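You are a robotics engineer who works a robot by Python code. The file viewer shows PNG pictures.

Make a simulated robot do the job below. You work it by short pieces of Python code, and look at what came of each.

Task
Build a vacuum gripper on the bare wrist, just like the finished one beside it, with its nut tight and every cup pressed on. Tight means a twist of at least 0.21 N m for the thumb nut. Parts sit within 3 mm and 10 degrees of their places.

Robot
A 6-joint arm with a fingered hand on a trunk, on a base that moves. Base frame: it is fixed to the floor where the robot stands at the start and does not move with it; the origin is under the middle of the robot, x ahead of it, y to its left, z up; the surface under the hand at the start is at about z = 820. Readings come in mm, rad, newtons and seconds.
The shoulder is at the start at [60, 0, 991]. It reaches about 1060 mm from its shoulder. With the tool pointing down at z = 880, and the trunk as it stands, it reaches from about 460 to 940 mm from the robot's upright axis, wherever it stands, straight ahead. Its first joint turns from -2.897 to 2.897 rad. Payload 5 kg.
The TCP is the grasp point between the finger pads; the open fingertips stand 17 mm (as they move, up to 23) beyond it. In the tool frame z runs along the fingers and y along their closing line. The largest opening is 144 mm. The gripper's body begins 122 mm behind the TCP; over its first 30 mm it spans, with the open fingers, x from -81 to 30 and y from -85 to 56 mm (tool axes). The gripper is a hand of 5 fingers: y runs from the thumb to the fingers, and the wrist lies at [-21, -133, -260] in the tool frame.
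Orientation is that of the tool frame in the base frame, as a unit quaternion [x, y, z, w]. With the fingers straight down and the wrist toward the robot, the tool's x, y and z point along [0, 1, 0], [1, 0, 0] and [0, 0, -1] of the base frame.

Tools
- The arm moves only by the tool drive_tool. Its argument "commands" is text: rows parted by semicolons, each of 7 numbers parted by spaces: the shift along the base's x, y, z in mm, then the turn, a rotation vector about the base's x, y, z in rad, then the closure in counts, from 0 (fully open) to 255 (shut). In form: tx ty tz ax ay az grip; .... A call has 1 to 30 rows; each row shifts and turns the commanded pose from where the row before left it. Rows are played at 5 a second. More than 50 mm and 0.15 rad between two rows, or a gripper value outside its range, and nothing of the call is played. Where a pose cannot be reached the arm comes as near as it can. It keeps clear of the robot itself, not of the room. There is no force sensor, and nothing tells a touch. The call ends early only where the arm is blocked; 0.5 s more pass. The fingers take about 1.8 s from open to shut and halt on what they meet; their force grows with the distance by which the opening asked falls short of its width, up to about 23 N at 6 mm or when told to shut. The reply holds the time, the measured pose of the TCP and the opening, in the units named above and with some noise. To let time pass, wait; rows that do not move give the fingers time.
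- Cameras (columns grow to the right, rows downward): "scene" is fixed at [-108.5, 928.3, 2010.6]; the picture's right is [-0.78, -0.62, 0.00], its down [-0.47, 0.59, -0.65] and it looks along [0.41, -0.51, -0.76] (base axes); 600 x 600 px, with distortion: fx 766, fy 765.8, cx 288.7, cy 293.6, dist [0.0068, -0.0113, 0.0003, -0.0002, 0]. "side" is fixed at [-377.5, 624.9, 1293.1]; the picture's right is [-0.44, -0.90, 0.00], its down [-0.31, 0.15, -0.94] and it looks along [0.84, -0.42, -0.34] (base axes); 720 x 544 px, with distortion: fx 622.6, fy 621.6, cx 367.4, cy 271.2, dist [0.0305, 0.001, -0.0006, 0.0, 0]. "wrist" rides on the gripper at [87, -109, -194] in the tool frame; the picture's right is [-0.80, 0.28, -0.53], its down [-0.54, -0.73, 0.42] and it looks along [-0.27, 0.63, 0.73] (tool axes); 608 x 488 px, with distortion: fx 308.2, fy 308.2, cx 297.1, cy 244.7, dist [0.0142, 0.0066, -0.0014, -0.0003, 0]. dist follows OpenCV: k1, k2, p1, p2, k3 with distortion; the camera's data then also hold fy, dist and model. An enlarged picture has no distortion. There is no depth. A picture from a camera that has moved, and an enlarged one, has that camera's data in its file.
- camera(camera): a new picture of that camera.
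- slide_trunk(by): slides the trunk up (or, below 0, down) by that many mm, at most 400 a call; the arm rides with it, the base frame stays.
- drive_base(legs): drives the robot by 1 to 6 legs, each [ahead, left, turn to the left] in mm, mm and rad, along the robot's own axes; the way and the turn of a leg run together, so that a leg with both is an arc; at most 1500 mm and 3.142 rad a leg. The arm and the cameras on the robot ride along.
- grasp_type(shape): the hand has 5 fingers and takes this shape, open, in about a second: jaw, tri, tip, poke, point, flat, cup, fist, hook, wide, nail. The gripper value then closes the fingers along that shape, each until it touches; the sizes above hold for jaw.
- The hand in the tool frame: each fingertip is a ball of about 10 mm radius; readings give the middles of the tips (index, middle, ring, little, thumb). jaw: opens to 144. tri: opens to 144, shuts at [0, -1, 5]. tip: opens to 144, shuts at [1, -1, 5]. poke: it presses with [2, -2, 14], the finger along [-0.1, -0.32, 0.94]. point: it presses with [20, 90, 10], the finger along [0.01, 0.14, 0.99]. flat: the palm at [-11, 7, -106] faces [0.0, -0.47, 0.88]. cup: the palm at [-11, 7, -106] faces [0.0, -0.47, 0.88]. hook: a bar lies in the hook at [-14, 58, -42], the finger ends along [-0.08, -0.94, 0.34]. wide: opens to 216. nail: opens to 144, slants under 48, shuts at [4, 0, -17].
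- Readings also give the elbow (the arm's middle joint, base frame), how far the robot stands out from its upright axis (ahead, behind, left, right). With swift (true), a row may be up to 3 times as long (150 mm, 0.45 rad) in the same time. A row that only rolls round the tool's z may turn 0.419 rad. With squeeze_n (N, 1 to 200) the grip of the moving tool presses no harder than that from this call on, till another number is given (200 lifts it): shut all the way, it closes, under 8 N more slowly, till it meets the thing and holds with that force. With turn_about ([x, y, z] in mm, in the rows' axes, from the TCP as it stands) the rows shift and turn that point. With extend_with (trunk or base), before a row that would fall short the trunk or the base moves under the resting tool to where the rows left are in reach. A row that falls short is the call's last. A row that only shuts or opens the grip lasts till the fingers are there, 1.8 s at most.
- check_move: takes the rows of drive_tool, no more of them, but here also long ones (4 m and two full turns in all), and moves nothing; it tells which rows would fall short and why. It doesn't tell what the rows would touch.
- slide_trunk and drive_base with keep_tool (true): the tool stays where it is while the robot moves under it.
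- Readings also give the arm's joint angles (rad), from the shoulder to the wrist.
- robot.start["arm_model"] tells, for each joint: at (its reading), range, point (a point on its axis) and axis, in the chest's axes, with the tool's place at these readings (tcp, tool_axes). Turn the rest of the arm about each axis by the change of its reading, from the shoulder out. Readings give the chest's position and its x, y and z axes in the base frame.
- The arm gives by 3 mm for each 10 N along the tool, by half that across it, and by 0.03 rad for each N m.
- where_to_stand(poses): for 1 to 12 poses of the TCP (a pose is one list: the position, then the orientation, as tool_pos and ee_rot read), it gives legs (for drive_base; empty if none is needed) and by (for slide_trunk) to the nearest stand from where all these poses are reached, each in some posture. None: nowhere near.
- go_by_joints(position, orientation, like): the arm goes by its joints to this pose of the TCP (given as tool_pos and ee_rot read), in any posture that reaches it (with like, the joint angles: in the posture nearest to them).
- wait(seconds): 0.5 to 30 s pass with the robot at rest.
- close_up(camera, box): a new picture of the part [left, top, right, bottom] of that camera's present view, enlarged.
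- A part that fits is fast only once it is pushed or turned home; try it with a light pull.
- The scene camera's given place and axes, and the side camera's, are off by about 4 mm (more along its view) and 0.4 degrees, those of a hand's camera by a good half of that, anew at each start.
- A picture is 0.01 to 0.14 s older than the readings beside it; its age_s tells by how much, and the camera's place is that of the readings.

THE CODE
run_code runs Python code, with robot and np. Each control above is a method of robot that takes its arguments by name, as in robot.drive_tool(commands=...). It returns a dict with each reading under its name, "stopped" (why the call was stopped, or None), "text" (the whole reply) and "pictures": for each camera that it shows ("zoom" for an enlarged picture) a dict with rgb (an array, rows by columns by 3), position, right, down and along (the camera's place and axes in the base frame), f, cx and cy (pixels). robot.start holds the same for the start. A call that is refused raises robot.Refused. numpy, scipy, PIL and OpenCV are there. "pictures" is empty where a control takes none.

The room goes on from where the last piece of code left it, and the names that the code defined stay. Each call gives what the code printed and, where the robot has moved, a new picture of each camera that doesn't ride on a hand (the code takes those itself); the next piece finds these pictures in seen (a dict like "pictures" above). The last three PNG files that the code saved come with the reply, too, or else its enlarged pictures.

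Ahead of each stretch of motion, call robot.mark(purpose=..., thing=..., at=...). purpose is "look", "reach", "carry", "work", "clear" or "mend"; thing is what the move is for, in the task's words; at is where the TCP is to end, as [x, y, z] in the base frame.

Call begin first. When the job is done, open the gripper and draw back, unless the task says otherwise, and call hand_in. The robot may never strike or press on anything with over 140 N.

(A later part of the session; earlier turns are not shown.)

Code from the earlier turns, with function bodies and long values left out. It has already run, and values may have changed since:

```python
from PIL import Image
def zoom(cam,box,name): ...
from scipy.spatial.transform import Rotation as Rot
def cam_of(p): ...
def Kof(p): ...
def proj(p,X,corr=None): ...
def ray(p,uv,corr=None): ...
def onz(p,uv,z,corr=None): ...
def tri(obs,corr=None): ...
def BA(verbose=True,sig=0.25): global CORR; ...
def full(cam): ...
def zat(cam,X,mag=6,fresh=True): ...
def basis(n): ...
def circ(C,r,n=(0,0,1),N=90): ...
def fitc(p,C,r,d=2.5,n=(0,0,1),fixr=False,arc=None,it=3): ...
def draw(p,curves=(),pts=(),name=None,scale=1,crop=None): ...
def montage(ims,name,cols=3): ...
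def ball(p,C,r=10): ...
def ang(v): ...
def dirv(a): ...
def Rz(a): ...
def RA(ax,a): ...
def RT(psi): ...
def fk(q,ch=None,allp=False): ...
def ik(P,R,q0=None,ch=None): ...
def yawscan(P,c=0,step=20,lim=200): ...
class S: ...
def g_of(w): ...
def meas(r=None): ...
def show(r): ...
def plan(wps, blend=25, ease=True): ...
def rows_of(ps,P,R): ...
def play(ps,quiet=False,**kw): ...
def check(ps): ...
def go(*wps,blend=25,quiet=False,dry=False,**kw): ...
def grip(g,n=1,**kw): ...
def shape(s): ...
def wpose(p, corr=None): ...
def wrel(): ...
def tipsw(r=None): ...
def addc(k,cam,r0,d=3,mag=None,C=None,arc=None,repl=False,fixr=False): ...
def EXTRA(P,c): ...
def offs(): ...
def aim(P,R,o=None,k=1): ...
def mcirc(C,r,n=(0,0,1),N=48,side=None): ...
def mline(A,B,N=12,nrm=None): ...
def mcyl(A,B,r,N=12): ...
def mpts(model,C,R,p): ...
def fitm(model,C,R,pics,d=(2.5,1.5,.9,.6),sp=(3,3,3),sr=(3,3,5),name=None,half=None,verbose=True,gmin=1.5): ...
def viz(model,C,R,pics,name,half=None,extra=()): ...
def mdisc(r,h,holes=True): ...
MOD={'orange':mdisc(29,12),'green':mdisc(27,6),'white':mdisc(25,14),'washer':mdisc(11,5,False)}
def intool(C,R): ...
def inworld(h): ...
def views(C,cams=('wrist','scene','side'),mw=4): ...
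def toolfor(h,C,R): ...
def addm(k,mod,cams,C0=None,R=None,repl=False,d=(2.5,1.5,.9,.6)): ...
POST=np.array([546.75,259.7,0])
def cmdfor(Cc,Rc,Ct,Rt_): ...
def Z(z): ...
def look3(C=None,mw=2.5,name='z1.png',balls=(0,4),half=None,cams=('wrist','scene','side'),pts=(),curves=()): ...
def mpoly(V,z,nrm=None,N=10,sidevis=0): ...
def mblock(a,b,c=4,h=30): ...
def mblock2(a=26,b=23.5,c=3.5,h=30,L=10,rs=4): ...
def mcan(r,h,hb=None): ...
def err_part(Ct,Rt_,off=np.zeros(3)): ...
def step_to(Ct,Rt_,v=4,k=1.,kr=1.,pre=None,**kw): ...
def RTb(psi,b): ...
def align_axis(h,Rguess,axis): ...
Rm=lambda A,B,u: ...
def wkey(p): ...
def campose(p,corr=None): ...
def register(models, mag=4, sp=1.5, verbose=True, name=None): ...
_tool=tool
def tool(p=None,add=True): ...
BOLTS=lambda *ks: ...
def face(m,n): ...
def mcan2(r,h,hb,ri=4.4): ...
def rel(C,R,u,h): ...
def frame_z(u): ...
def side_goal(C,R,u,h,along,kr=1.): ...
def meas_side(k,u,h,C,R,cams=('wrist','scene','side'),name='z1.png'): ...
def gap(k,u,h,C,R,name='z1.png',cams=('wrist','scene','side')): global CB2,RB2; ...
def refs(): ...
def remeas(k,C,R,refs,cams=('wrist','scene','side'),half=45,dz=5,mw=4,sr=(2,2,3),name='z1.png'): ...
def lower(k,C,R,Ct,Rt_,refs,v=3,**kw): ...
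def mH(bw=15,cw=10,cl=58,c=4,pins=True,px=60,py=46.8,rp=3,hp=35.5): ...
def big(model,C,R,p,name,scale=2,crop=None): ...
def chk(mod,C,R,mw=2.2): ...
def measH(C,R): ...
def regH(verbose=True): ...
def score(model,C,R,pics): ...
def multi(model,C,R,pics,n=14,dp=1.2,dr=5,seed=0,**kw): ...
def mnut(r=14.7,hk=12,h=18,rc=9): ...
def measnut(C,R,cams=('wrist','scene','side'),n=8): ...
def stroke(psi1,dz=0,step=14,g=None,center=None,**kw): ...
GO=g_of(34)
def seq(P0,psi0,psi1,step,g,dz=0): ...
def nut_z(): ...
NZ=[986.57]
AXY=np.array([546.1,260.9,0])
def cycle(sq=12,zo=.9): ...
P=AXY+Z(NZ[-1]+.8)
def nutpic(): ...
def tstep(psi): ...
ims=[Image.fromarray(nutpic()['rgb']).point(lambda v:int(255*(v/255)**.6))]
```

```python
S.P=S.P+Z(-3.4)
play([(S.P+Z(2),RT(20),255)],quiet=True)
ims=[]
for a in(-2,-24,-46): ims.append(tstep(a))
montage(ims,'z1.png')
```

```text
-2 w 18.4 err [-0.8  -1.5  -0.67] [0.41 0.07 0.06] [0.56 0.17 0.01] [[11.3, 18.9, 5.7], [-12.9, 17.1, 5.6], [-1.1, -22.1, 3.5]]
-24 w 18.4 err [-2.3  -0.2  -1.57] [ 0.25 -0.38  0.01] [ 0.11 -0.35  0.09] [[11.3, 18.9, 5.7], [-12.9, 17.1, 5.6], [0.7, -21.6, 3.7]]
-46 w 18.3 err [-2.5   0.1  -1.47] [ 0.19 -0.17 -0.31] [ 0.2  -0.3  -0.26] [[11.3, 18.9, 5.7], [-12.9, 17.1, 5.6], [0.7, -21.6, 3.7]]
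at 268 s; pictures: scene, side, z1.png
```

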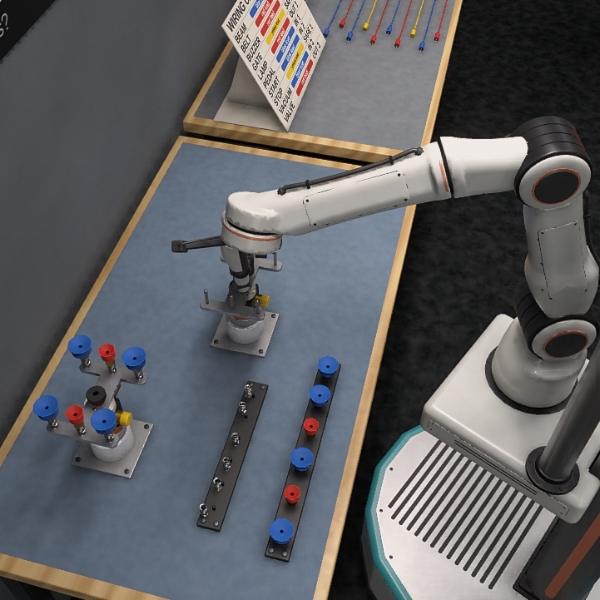

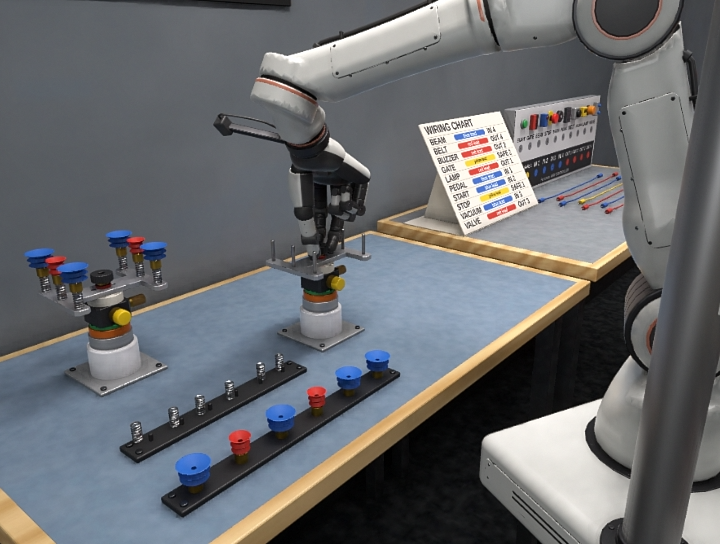

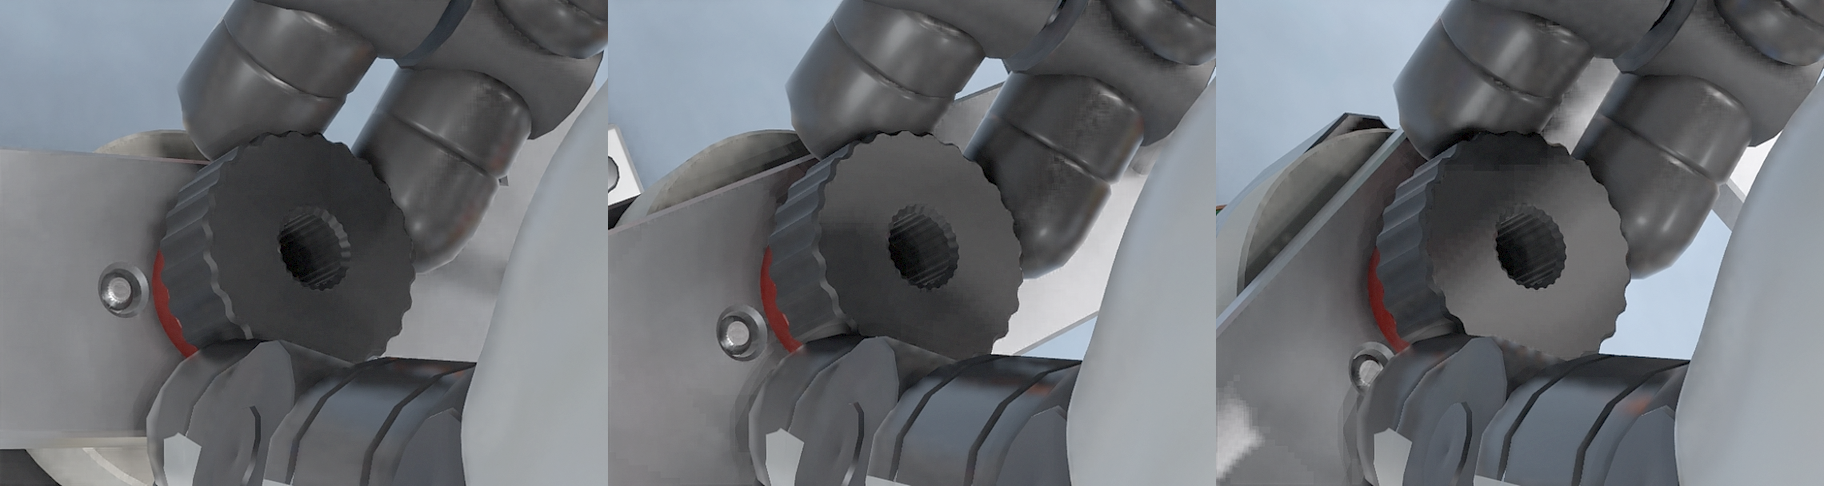

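```python
robot.mark(purpose='work',thing='thumb nut',at=[float(v) for v in S.P])
ims=[Image.fromarray(nutpic()['rgb']).point(lambda v:int(255*(v/255)**.6))]
for a in (-68,-90):
    ims.append(tstep(a))
W=Image.new('RGB',(sum(i.width for i in ims),ims[0].height))
x=0
for i in ims: W.paste(i,(x,0));x+=i.width
W.save('z1.png');print(W.size)
```

```text
-68 w 18.2 err [-1.6   0.7  -1.97] [0.09 0.13 0.26] [-0.11 -0.04  0.16] [[11.3, 18.9, 5.7], [-12.9, 17.1, 5.6], [-1.2, -21.8, 3.9]]
-90 w 18.6 err [-1.4   1.1  -1.87] [ 0.   -0.11 -0.11] [ 0.06 -0.16 -0.03] [[11.3, 18.9, 5.7], [-13.7, 18.3, 5.0], [-1.2, -21.8, 3.9]]
(1824, 486)
at 271 s; pictures: scene, side, z1.png
```

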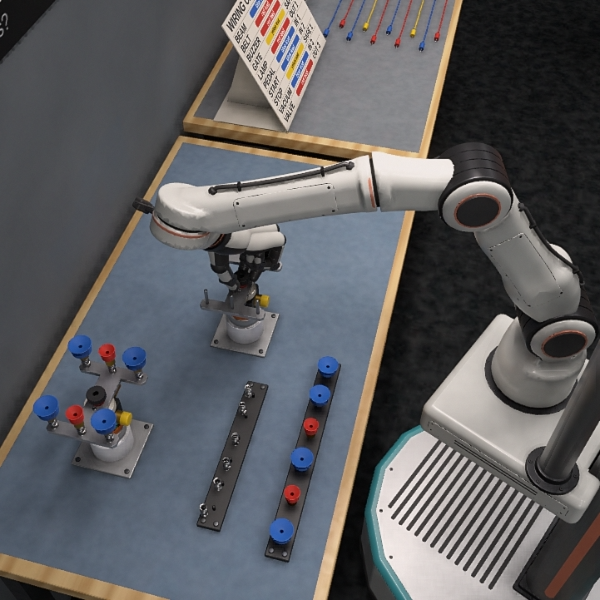

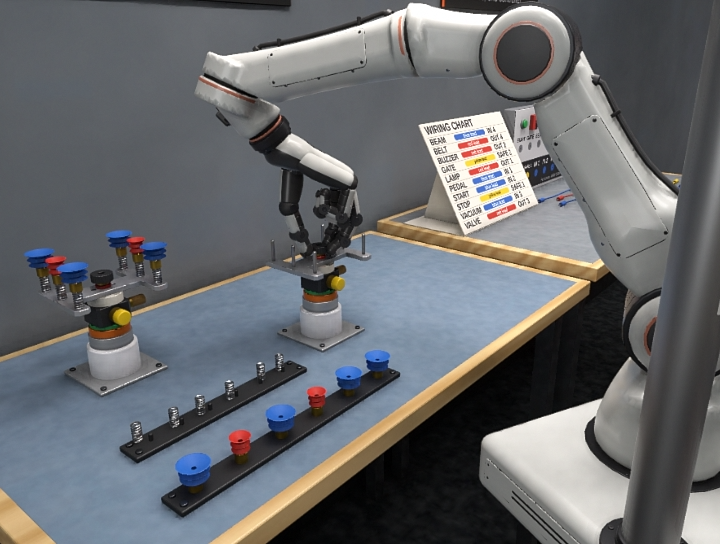

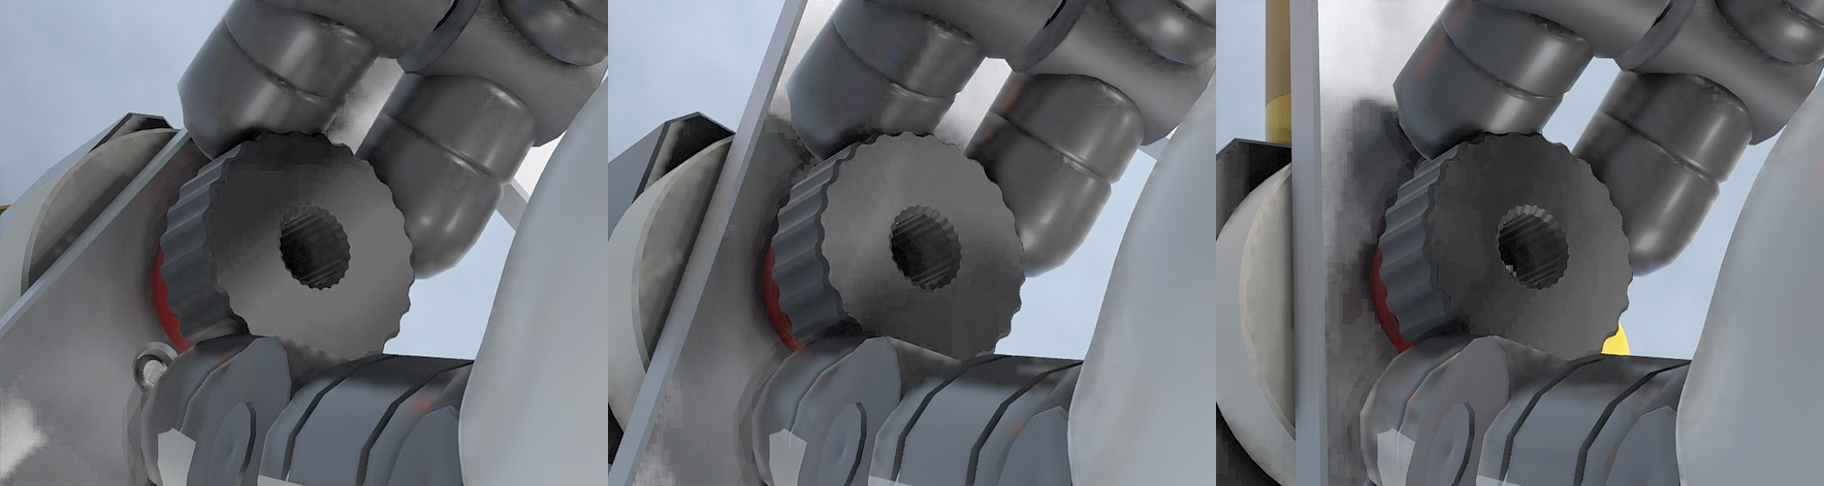

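```python
ims.append(tstep(-106))
W=Image.new('RGB',(608*2,486*2))
for k,i in enumerate(ims): W.paste(i,((k%2)*608,(k//2)*486))
W.save('z1.png');print(S.last['text'])
```

```text
-106 w 18.8 err [-0.4   1.2  -2.47] [-0.24 -0.08 -0.1 ] [-0.23 -0.01 -0.08] [[11.3, 18.9, 5.7], [-13.3, 18.0, 5.9], [-1.2, -20.8, 4.4]]
t: 271.5
tool_pos: [545.7, 262.1, 979.8]
ee_rot: [0.99, -0.14, 0.001, 0.002]
grip_width: 18.8
shape: tri
fingertips: [[11.3, 18.9, 5.7], [-13.3, 18.0, 5.9], [-35.5, -5.5, -93.3], [-53.4, -7.9, -100.5], [-1.2, -20.8, 4.4]]
joint angles: [-0.668, 0.581, 0.0, 1.143, -1.396, 2.529, 1.468]
elbow: [236.1, 141.4, 1265.4]
joints allow a turn about the tool's z of: [0.175, -4.363]
trunk travel left (down, up): [-400.0, 190.0]
robot x, y, heading: [2.2, -0.1, 0.002]
stands out: [683.0, 319.0, 462.0, 319.0]
chest position: [0.5, 1.5, 991.3]
chest axes: [[1.0, 0.0001, -0.0009], [-0.0001, 1.0, -0.0019], [0.0009, 0.0019, 1.0]]
at 271 s; pictures: scene, side, z1.png
```

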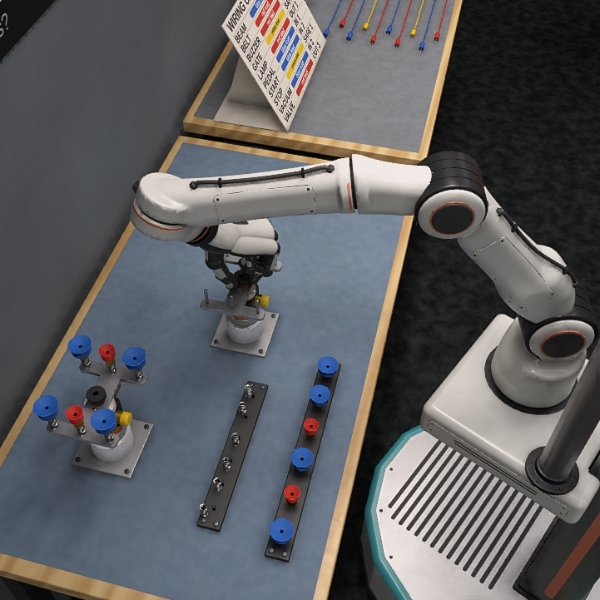

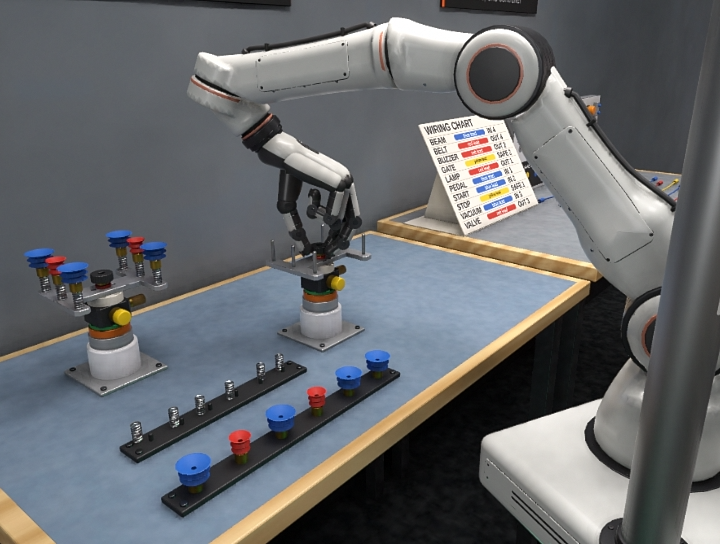

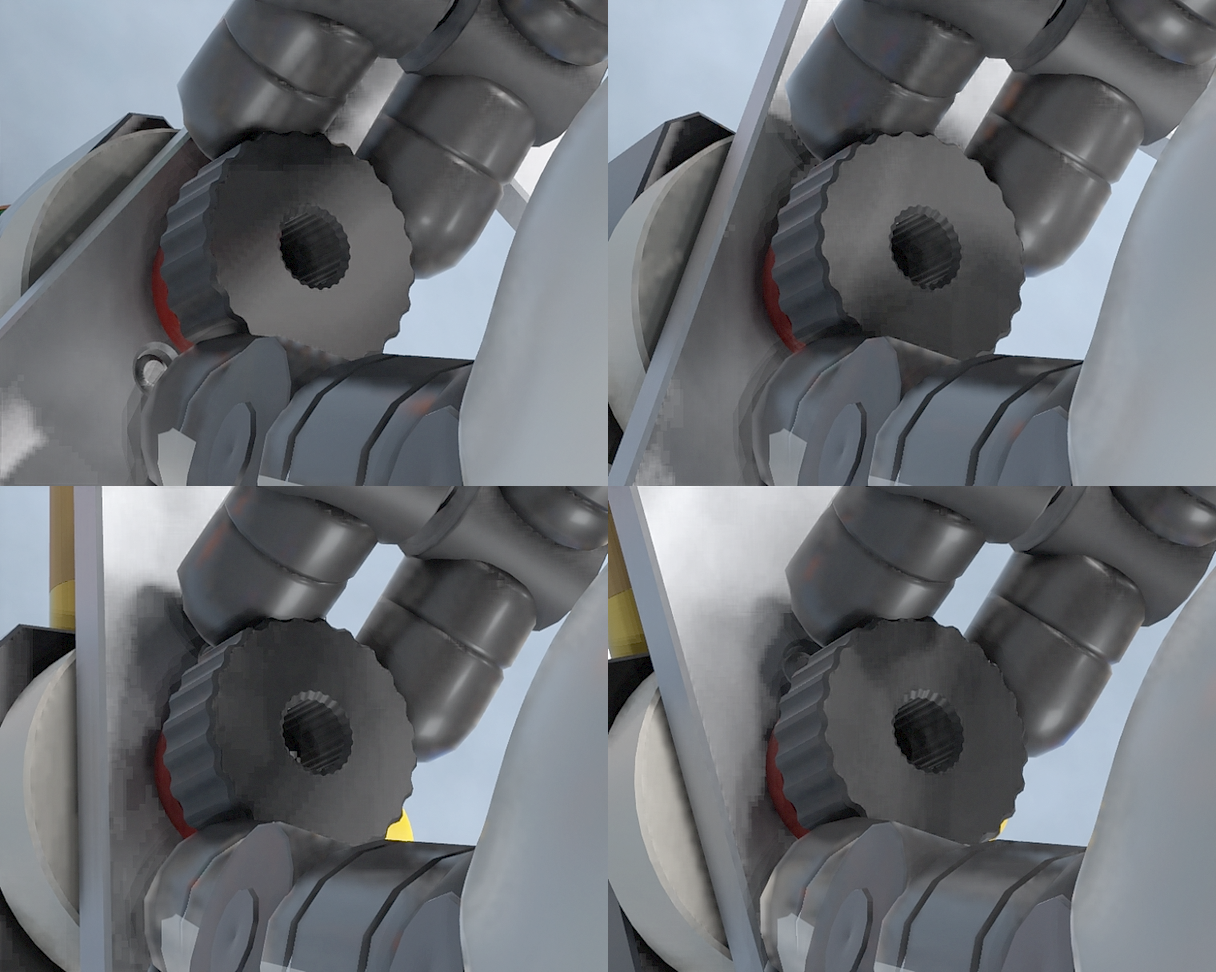

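```python
P2=S.P.copy()
robot.mark(purpose='reach',thing='thumb nut',at=[float(v) for v in P2])
rows=[(P2,RT(-106),GO)]*1+[(P2+Z(9),RT(-100),GO)]+[(P2+Z(9),RT(a),GO) for a in np.linspace(-100,76,9)[1:]]+[(P2+Z(1),RT(84),GO)]
play(rows,quiet=True);nut_z();print(meas()[0]-S.P,offs(),NZ[-3:])
```

```text
nut [ -0.34   0.11 982.19]
[ 1.7  -0.6  -0.77] (array([-0.52, -2.13,  0.12]), array([ 0., -0.,  0.])) [np.float64(983.4773631923291), np.float64(982.8730357343242), np.float64(982.1859937343946)]
at 276 s; pictures: scene, side, z1.png
```

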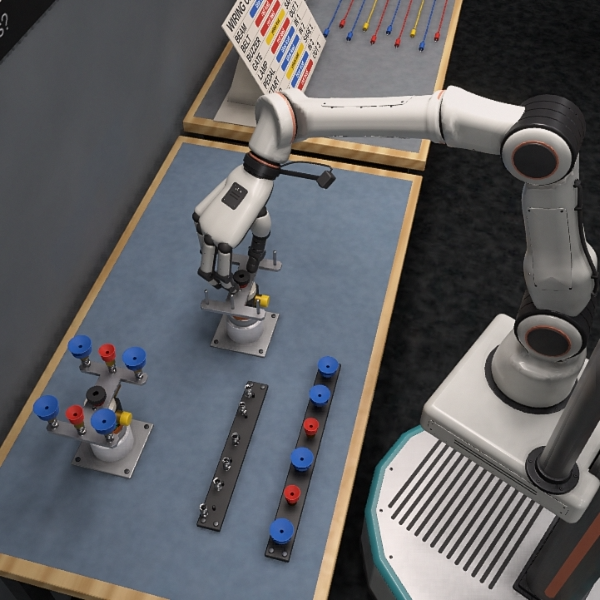

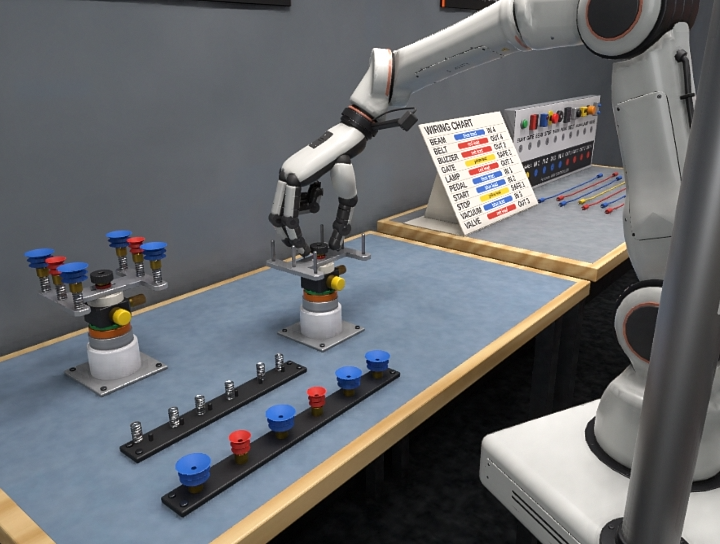

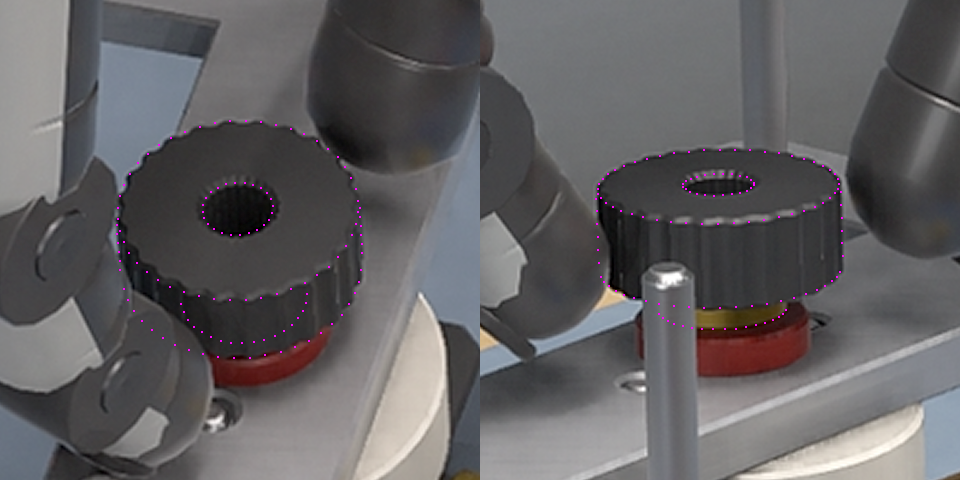

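```python
P=AXY+Z(982.6);print(P,S.P)
robot.mark(purpose='work',thing='thumb nut',at=[float(v) for v in P])
play([(P,RT(84),255)]*3,squeeze_n=200,quiet=True);r=S.last
print('w',r['grip_width'],meas()[0]-S.P,r['fingertips'])
ims=[Image.fromarray(nutpic()['rgb']).point(lambda v:int(255*(v/255)**.6))]
for a in (47,10,-27):
    ims.append(tstep(a))
def sheet(ims,name='z1.png'):
    n=len(ims);W=Image.new('RGB',(608*2,486*((n+1)//2)))
    for k,i in enumerate(ims): W.paste(i,((k%2)*608,(k//2)*486))
    W.save(name)
sheet(ims)
```

```text
[546.1 260.9 982.6] [546.1  260.9  983.27]
w 20.7 [ 1.7 -0.6  0.4] [[11.7, 20.0, 6.7], [-12.8, 16.6, 4.8], [-35.3, -10.0, -84.5], [-51.6, -11.5, -92.1], [-0.1, -23.0, 4.6]]
47 w 19.8 err [ 1.7  0.  -0.2] [ 0.04  0.11 -0.07] [0.08 0.13 0.07] [[13.2, 18.7, 5.8], [-12.8, 16.6, 4.8], [-1.4, -22.5, 4.1]]
10 w 19.5 err [ 0.6 -2.4  0.4] [0.48 0.04 0.14] [0.53 0.11 0.02] [[12.3, 19.3, 6.2], [-12.2, 16.6, 4.8], [-1.4, -22.5, 4.1]]
-27 w 19.6 err [ 0.1 -1.9  0.2] [0.1  0.06 0.18] [0.2  0.06 0.16] [[12.7, 18.0, 4.9], [-11.9, 16.5, 5.0], [-1.9, -22.9, 4.7]]
at 282 s; pictures: scene, side, z1.png
```

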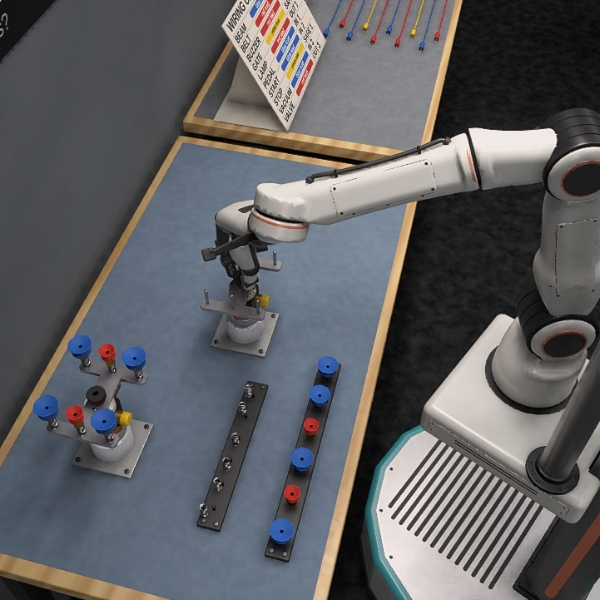

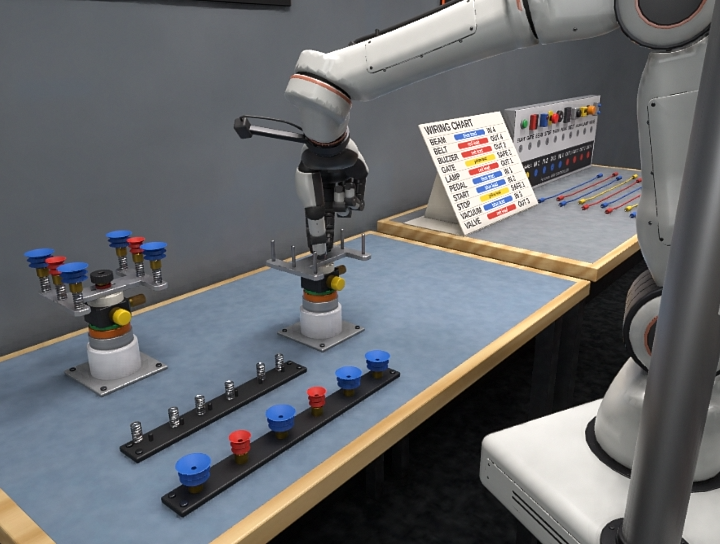

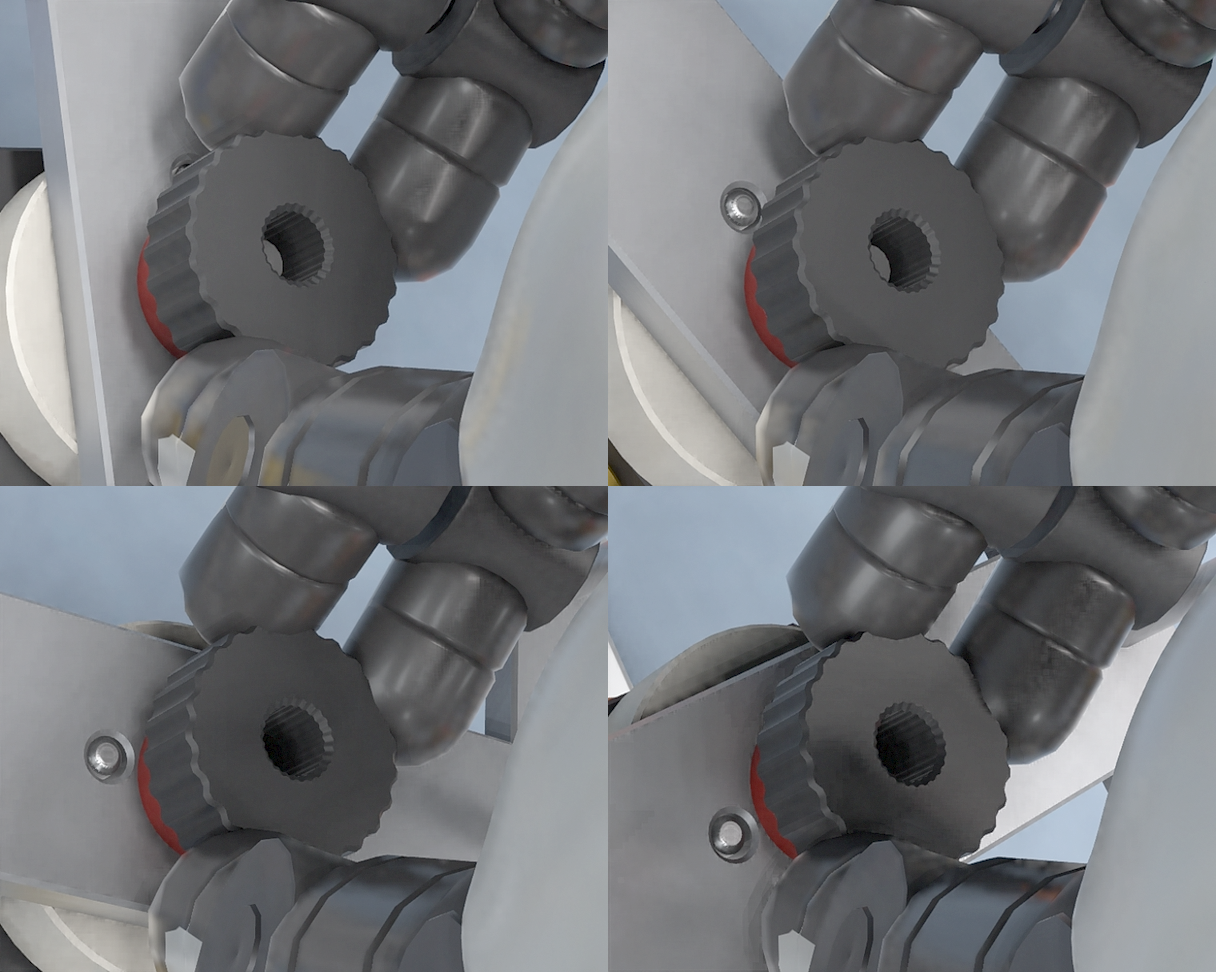

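```python
import cv2
from scipy import ndimage, optimize
pz=nutpic();Pt,Rt=_tool(full('wrist'),add=False)
def nut_unwarp(im,c=(0,0,0),half=19,n=380):
    u=np.linspace(-half,half,n);X,Y=np.meshgrid(u,u)
    pts=np.stack([X+c[0],Y+c[1],np.full_like(X,c[2])],-1).reshape(-1,3)@Rt.T+Pt
    d=pts-np.array(pz['position'])
    zz=d@np.array(pz['along']);uu=pz['cx']+pz['f']*(d@np.array(pz['right']))/zz;vv=pz['cy']+pz['f']*(d@np.array(pz['down']))/zz
    return cv2.remap(np.array(im),uu.reshape(n,n).astype('f4'),vv.reshape(n,n).astype('f4'),cv2.INTER_CUBIC)
U=[nut_unwarp(i,(0,0,0),22,440) for i in ims]
Image.fromarray(np.vstack([np.hstack(U[:2]),np.hstack(U[2:])])).save('z1.png')
```

```text
at 282 s; pictures: z1.png
```

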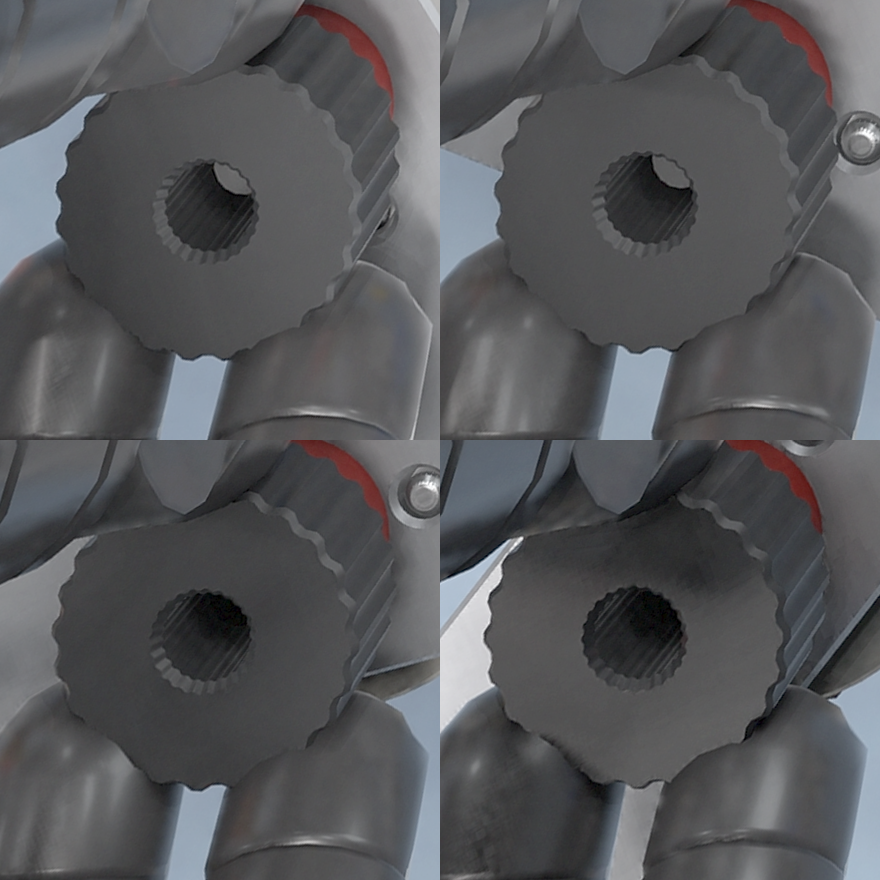

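```python
def polar(Uim,c,r0=125,r1=170):
    th=np.radians(np.arange(0,360,.25));rr=np.arange(r0,r1,.5)
    T,RR=np.meshgrid(th,rr)
    return cv2.remap(Uim,(c[0]+RR*np.cos(T)).astype('f4'),(c[1]+RR*np.sin(T)).astype('f4'),cv2.INTER_CUBIC)
cs=[(207,210),(206,204),(203,200),(196,199)]
out=[]
for u_,c in zip(U,cs):
    p=polar(u_,c).copy()
    for k in range(0,1440,60): p[:10,k]=[255,0,0];p[-10:,k]=[255,0,0]
    out.append(p)
im=np.vstack(out)
im=np.clip((im.astype(float)-30)*2,0,255).astype('u1')
Image.fromarray(im).resize((1800,900)).save('z1.png')
```

```text
at 282 s; pictures: z1.png
```

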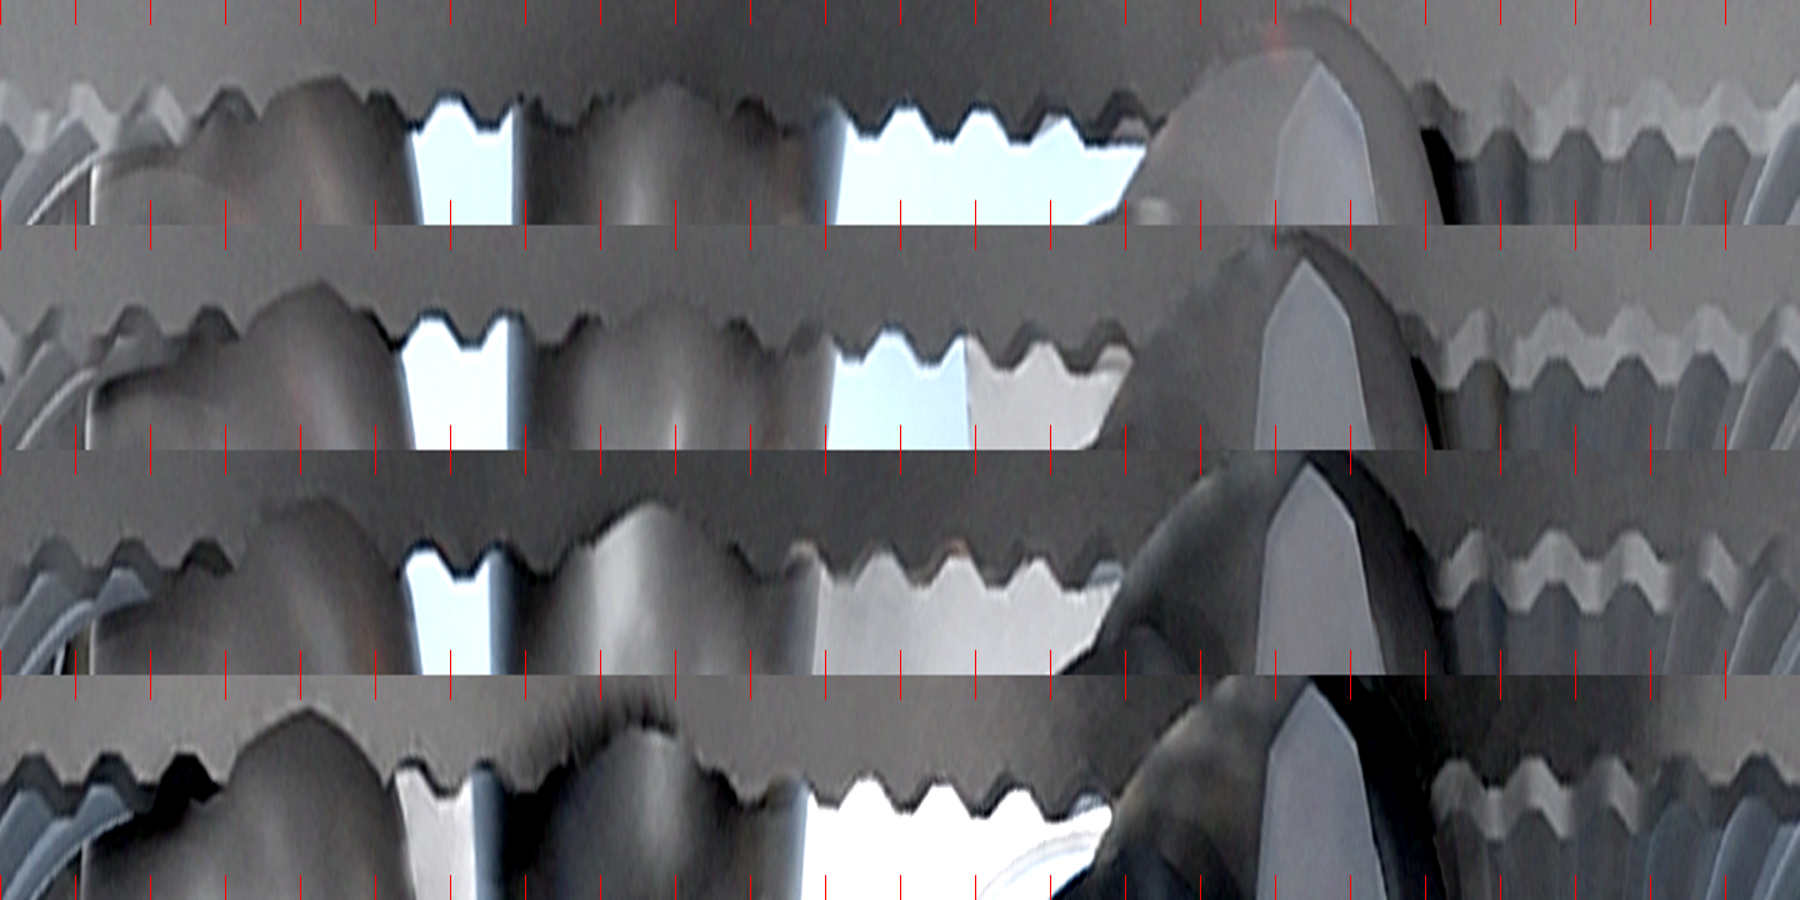

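```python
for a in (-49,-71):
    ims.append(tstep(a))
def holec(u_):
    # centre of nut from its fluted rim
    g=cv2.GaussianBlur(cv2.cvtColor(u_,cv2.COLOR_RGB2GRAY).astype('f4'),(0,0),1.5)
    gx=cv2.Sobel(g,cv2.CV_32F,1,0);gy=cv2.Sobel(g,cv2.CV_32F,0,1);m=np.sqrt(np.hypot(gx,gy))
    th=np.radians(np.arange(0,360,1.));best=None
    for cx in np.arange(180,235,1.):
        for cy in np.arange(180,235,1.):
            s=ndimage.map_coordinates(m,[cy+149*np.sin(th),cx+149*np.cos(th)],order=1).mean()+.6*ndimage.map_coordinates(m,[cy+53*np.sin(th),cx+53*np.cos(th)],order=1).mean()
            if best is None or s>best[0]: best=(s,cx,cy)
    return best[1:]
def phases(ims):
    out=[]
    for i in ims:
        u_=nut_unwarp(i,(0,0,0),22,440);c=holec(u_);print(c)
        p=polar(u_,c).copy()
        for k in range(0,1440,60): p[:10,k]=[255,0,0];p[-10:,k]=[255,0,0]
        out.append(p)
    im=np.vstack(out);im=np.clip((im.astype(float)-30)*2,0,255).astype('u1')
    Image.fromarray(im).resize((1800,150*len(ims))).save('z1.png')
phases(ims);sheet(ims[2:],'z2.png')
```

```text
-49 w 19.6 err [-1.2 -0.7 -0.2] [ 0.19 -0.17  0.33] [ 0.12 -0.15  0.37] [[12.7, 18.0, 4.9], [-12.5, 17.5, 6.2], [-2.5, -23.0, 3.4]]
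-71 w 19.6 err [-2.7  0.1  0.1] [-0.02  0.11  0.45] [-0.    0.09  0.39] [[12.7, 18.0, 4.9], [-12.5, 17.3, 6.3], [-0.9, -23.3, 3.1]]
(np.float64(206.0), np.float64(211.0))
(np.float64(205.0), np.float64(203.0))
(np.float64(202.0), np.float64(202.0))
(np.float64(194.0), np.float64(199.0))
(np.float64(194.0), np.float64(202.0))
(np.float64(190.0), np.float64(206.0))
at 284 s; pictures: scene, side, z1.png, z2.png
```

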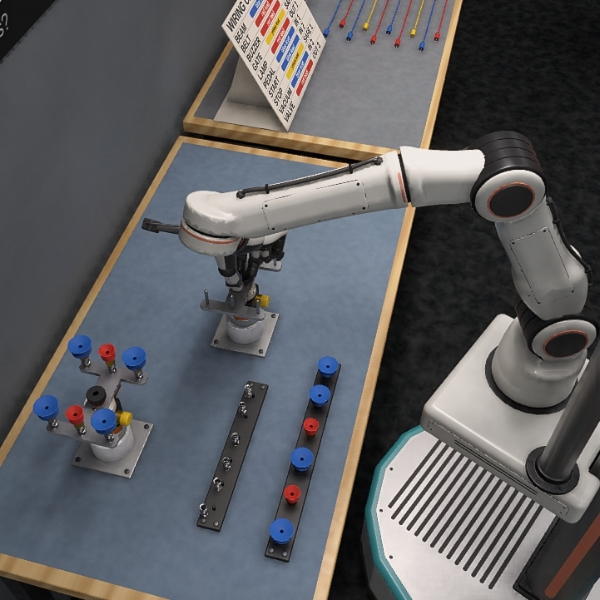

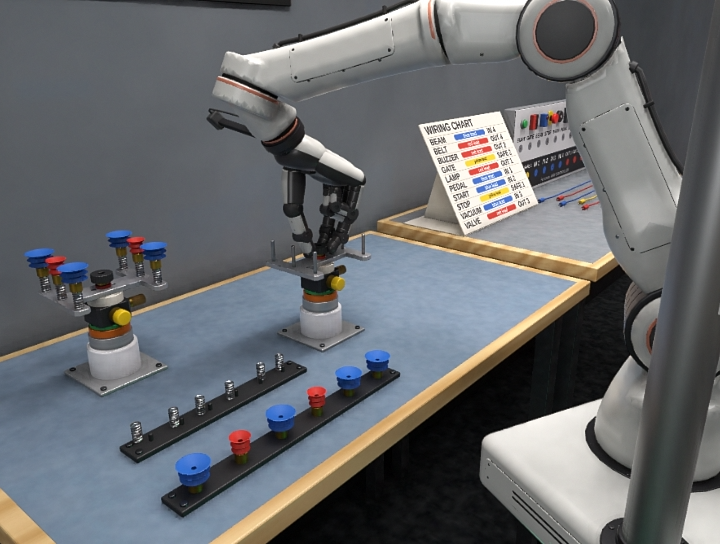

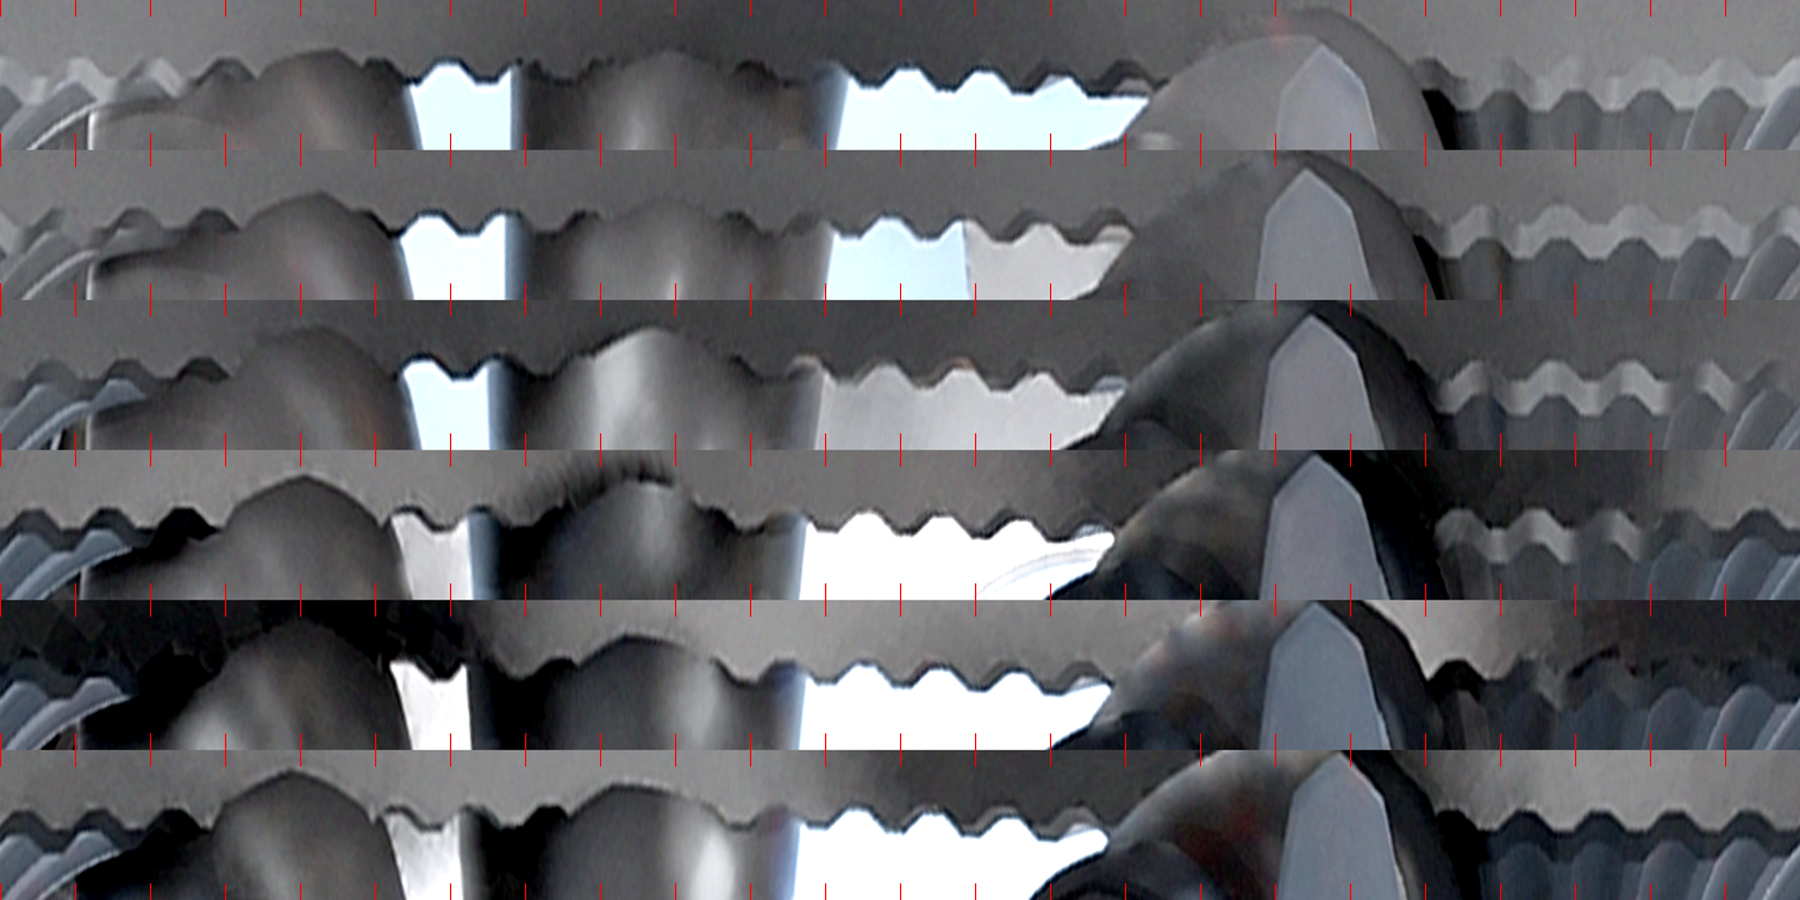

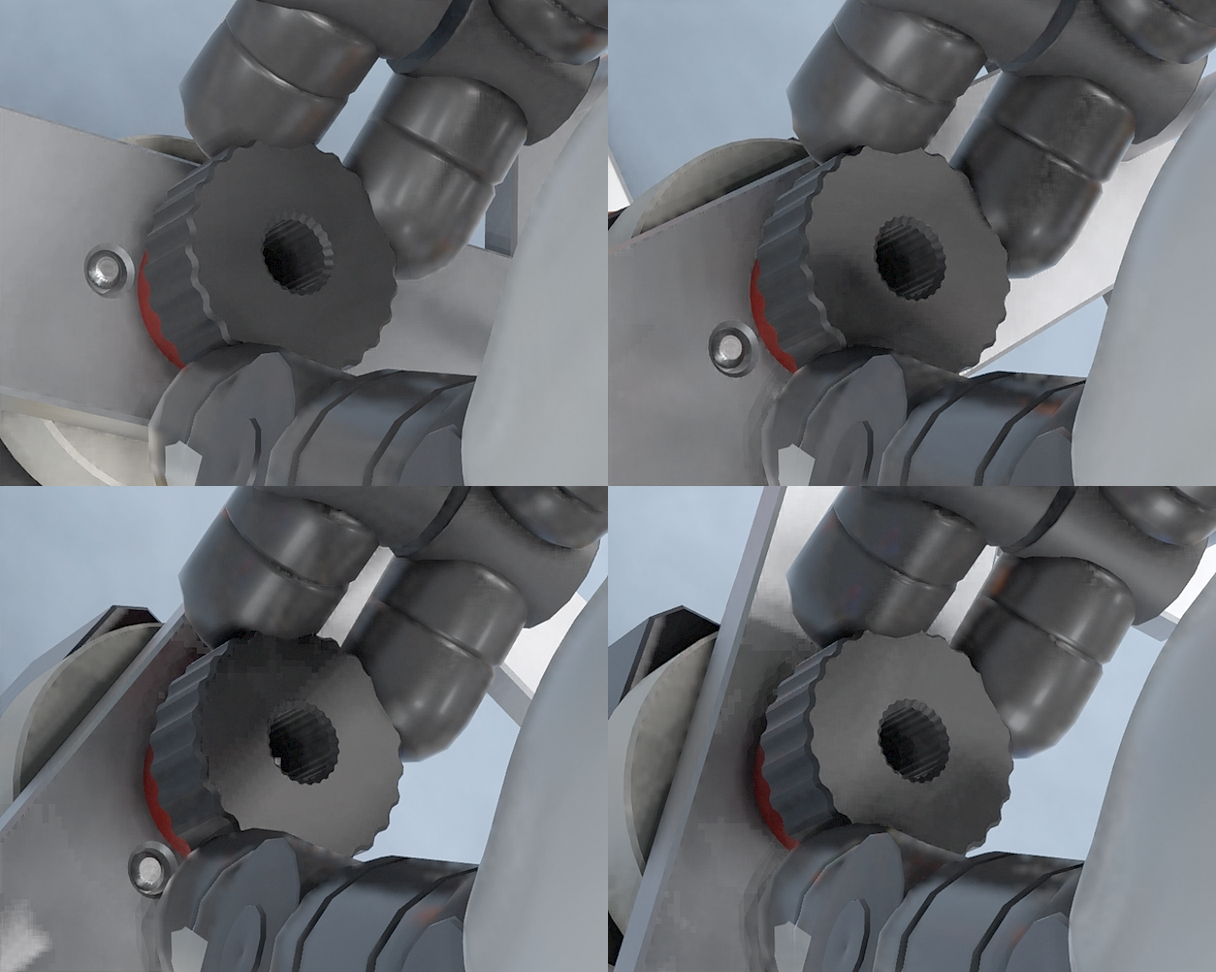

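```python
for a in (-90,-108):
    ims.append(tstep(a))
phases(ims[3:]);sheet(ims[4:],'z2.png')
```

```text
-90 w 19.6 err [-0.9  0.2 -0.4] [-0.23  0.11  0.34] [ 0.01 -0.09  0.46] [[12.7, 18.0, 4.9], [-12.5, 17.3, 6.3], [-0.5, -22.0, 2.9]]
-108 w 19.1 err [-0.7  0.3 -0.2] [-0.1   0.13  0.62] [-0.03  0.06  0.52] [[12.7, 18.0, 4.9], [-13.1, 19.4, 6.1], [-0.5, -22.0, 2.9]]
(np.float64(194.0), np.float64(199.0))
(np.float64(194.0), np.float64(202.0))
(np.float64(190.0), np.float64(206.0))
(np.float64(187.0), np.float64(208.0))
(np.float64(187.0), np.float64(208.0))
at 286 s; pictures: scene, side, z1.png, z2.png
```

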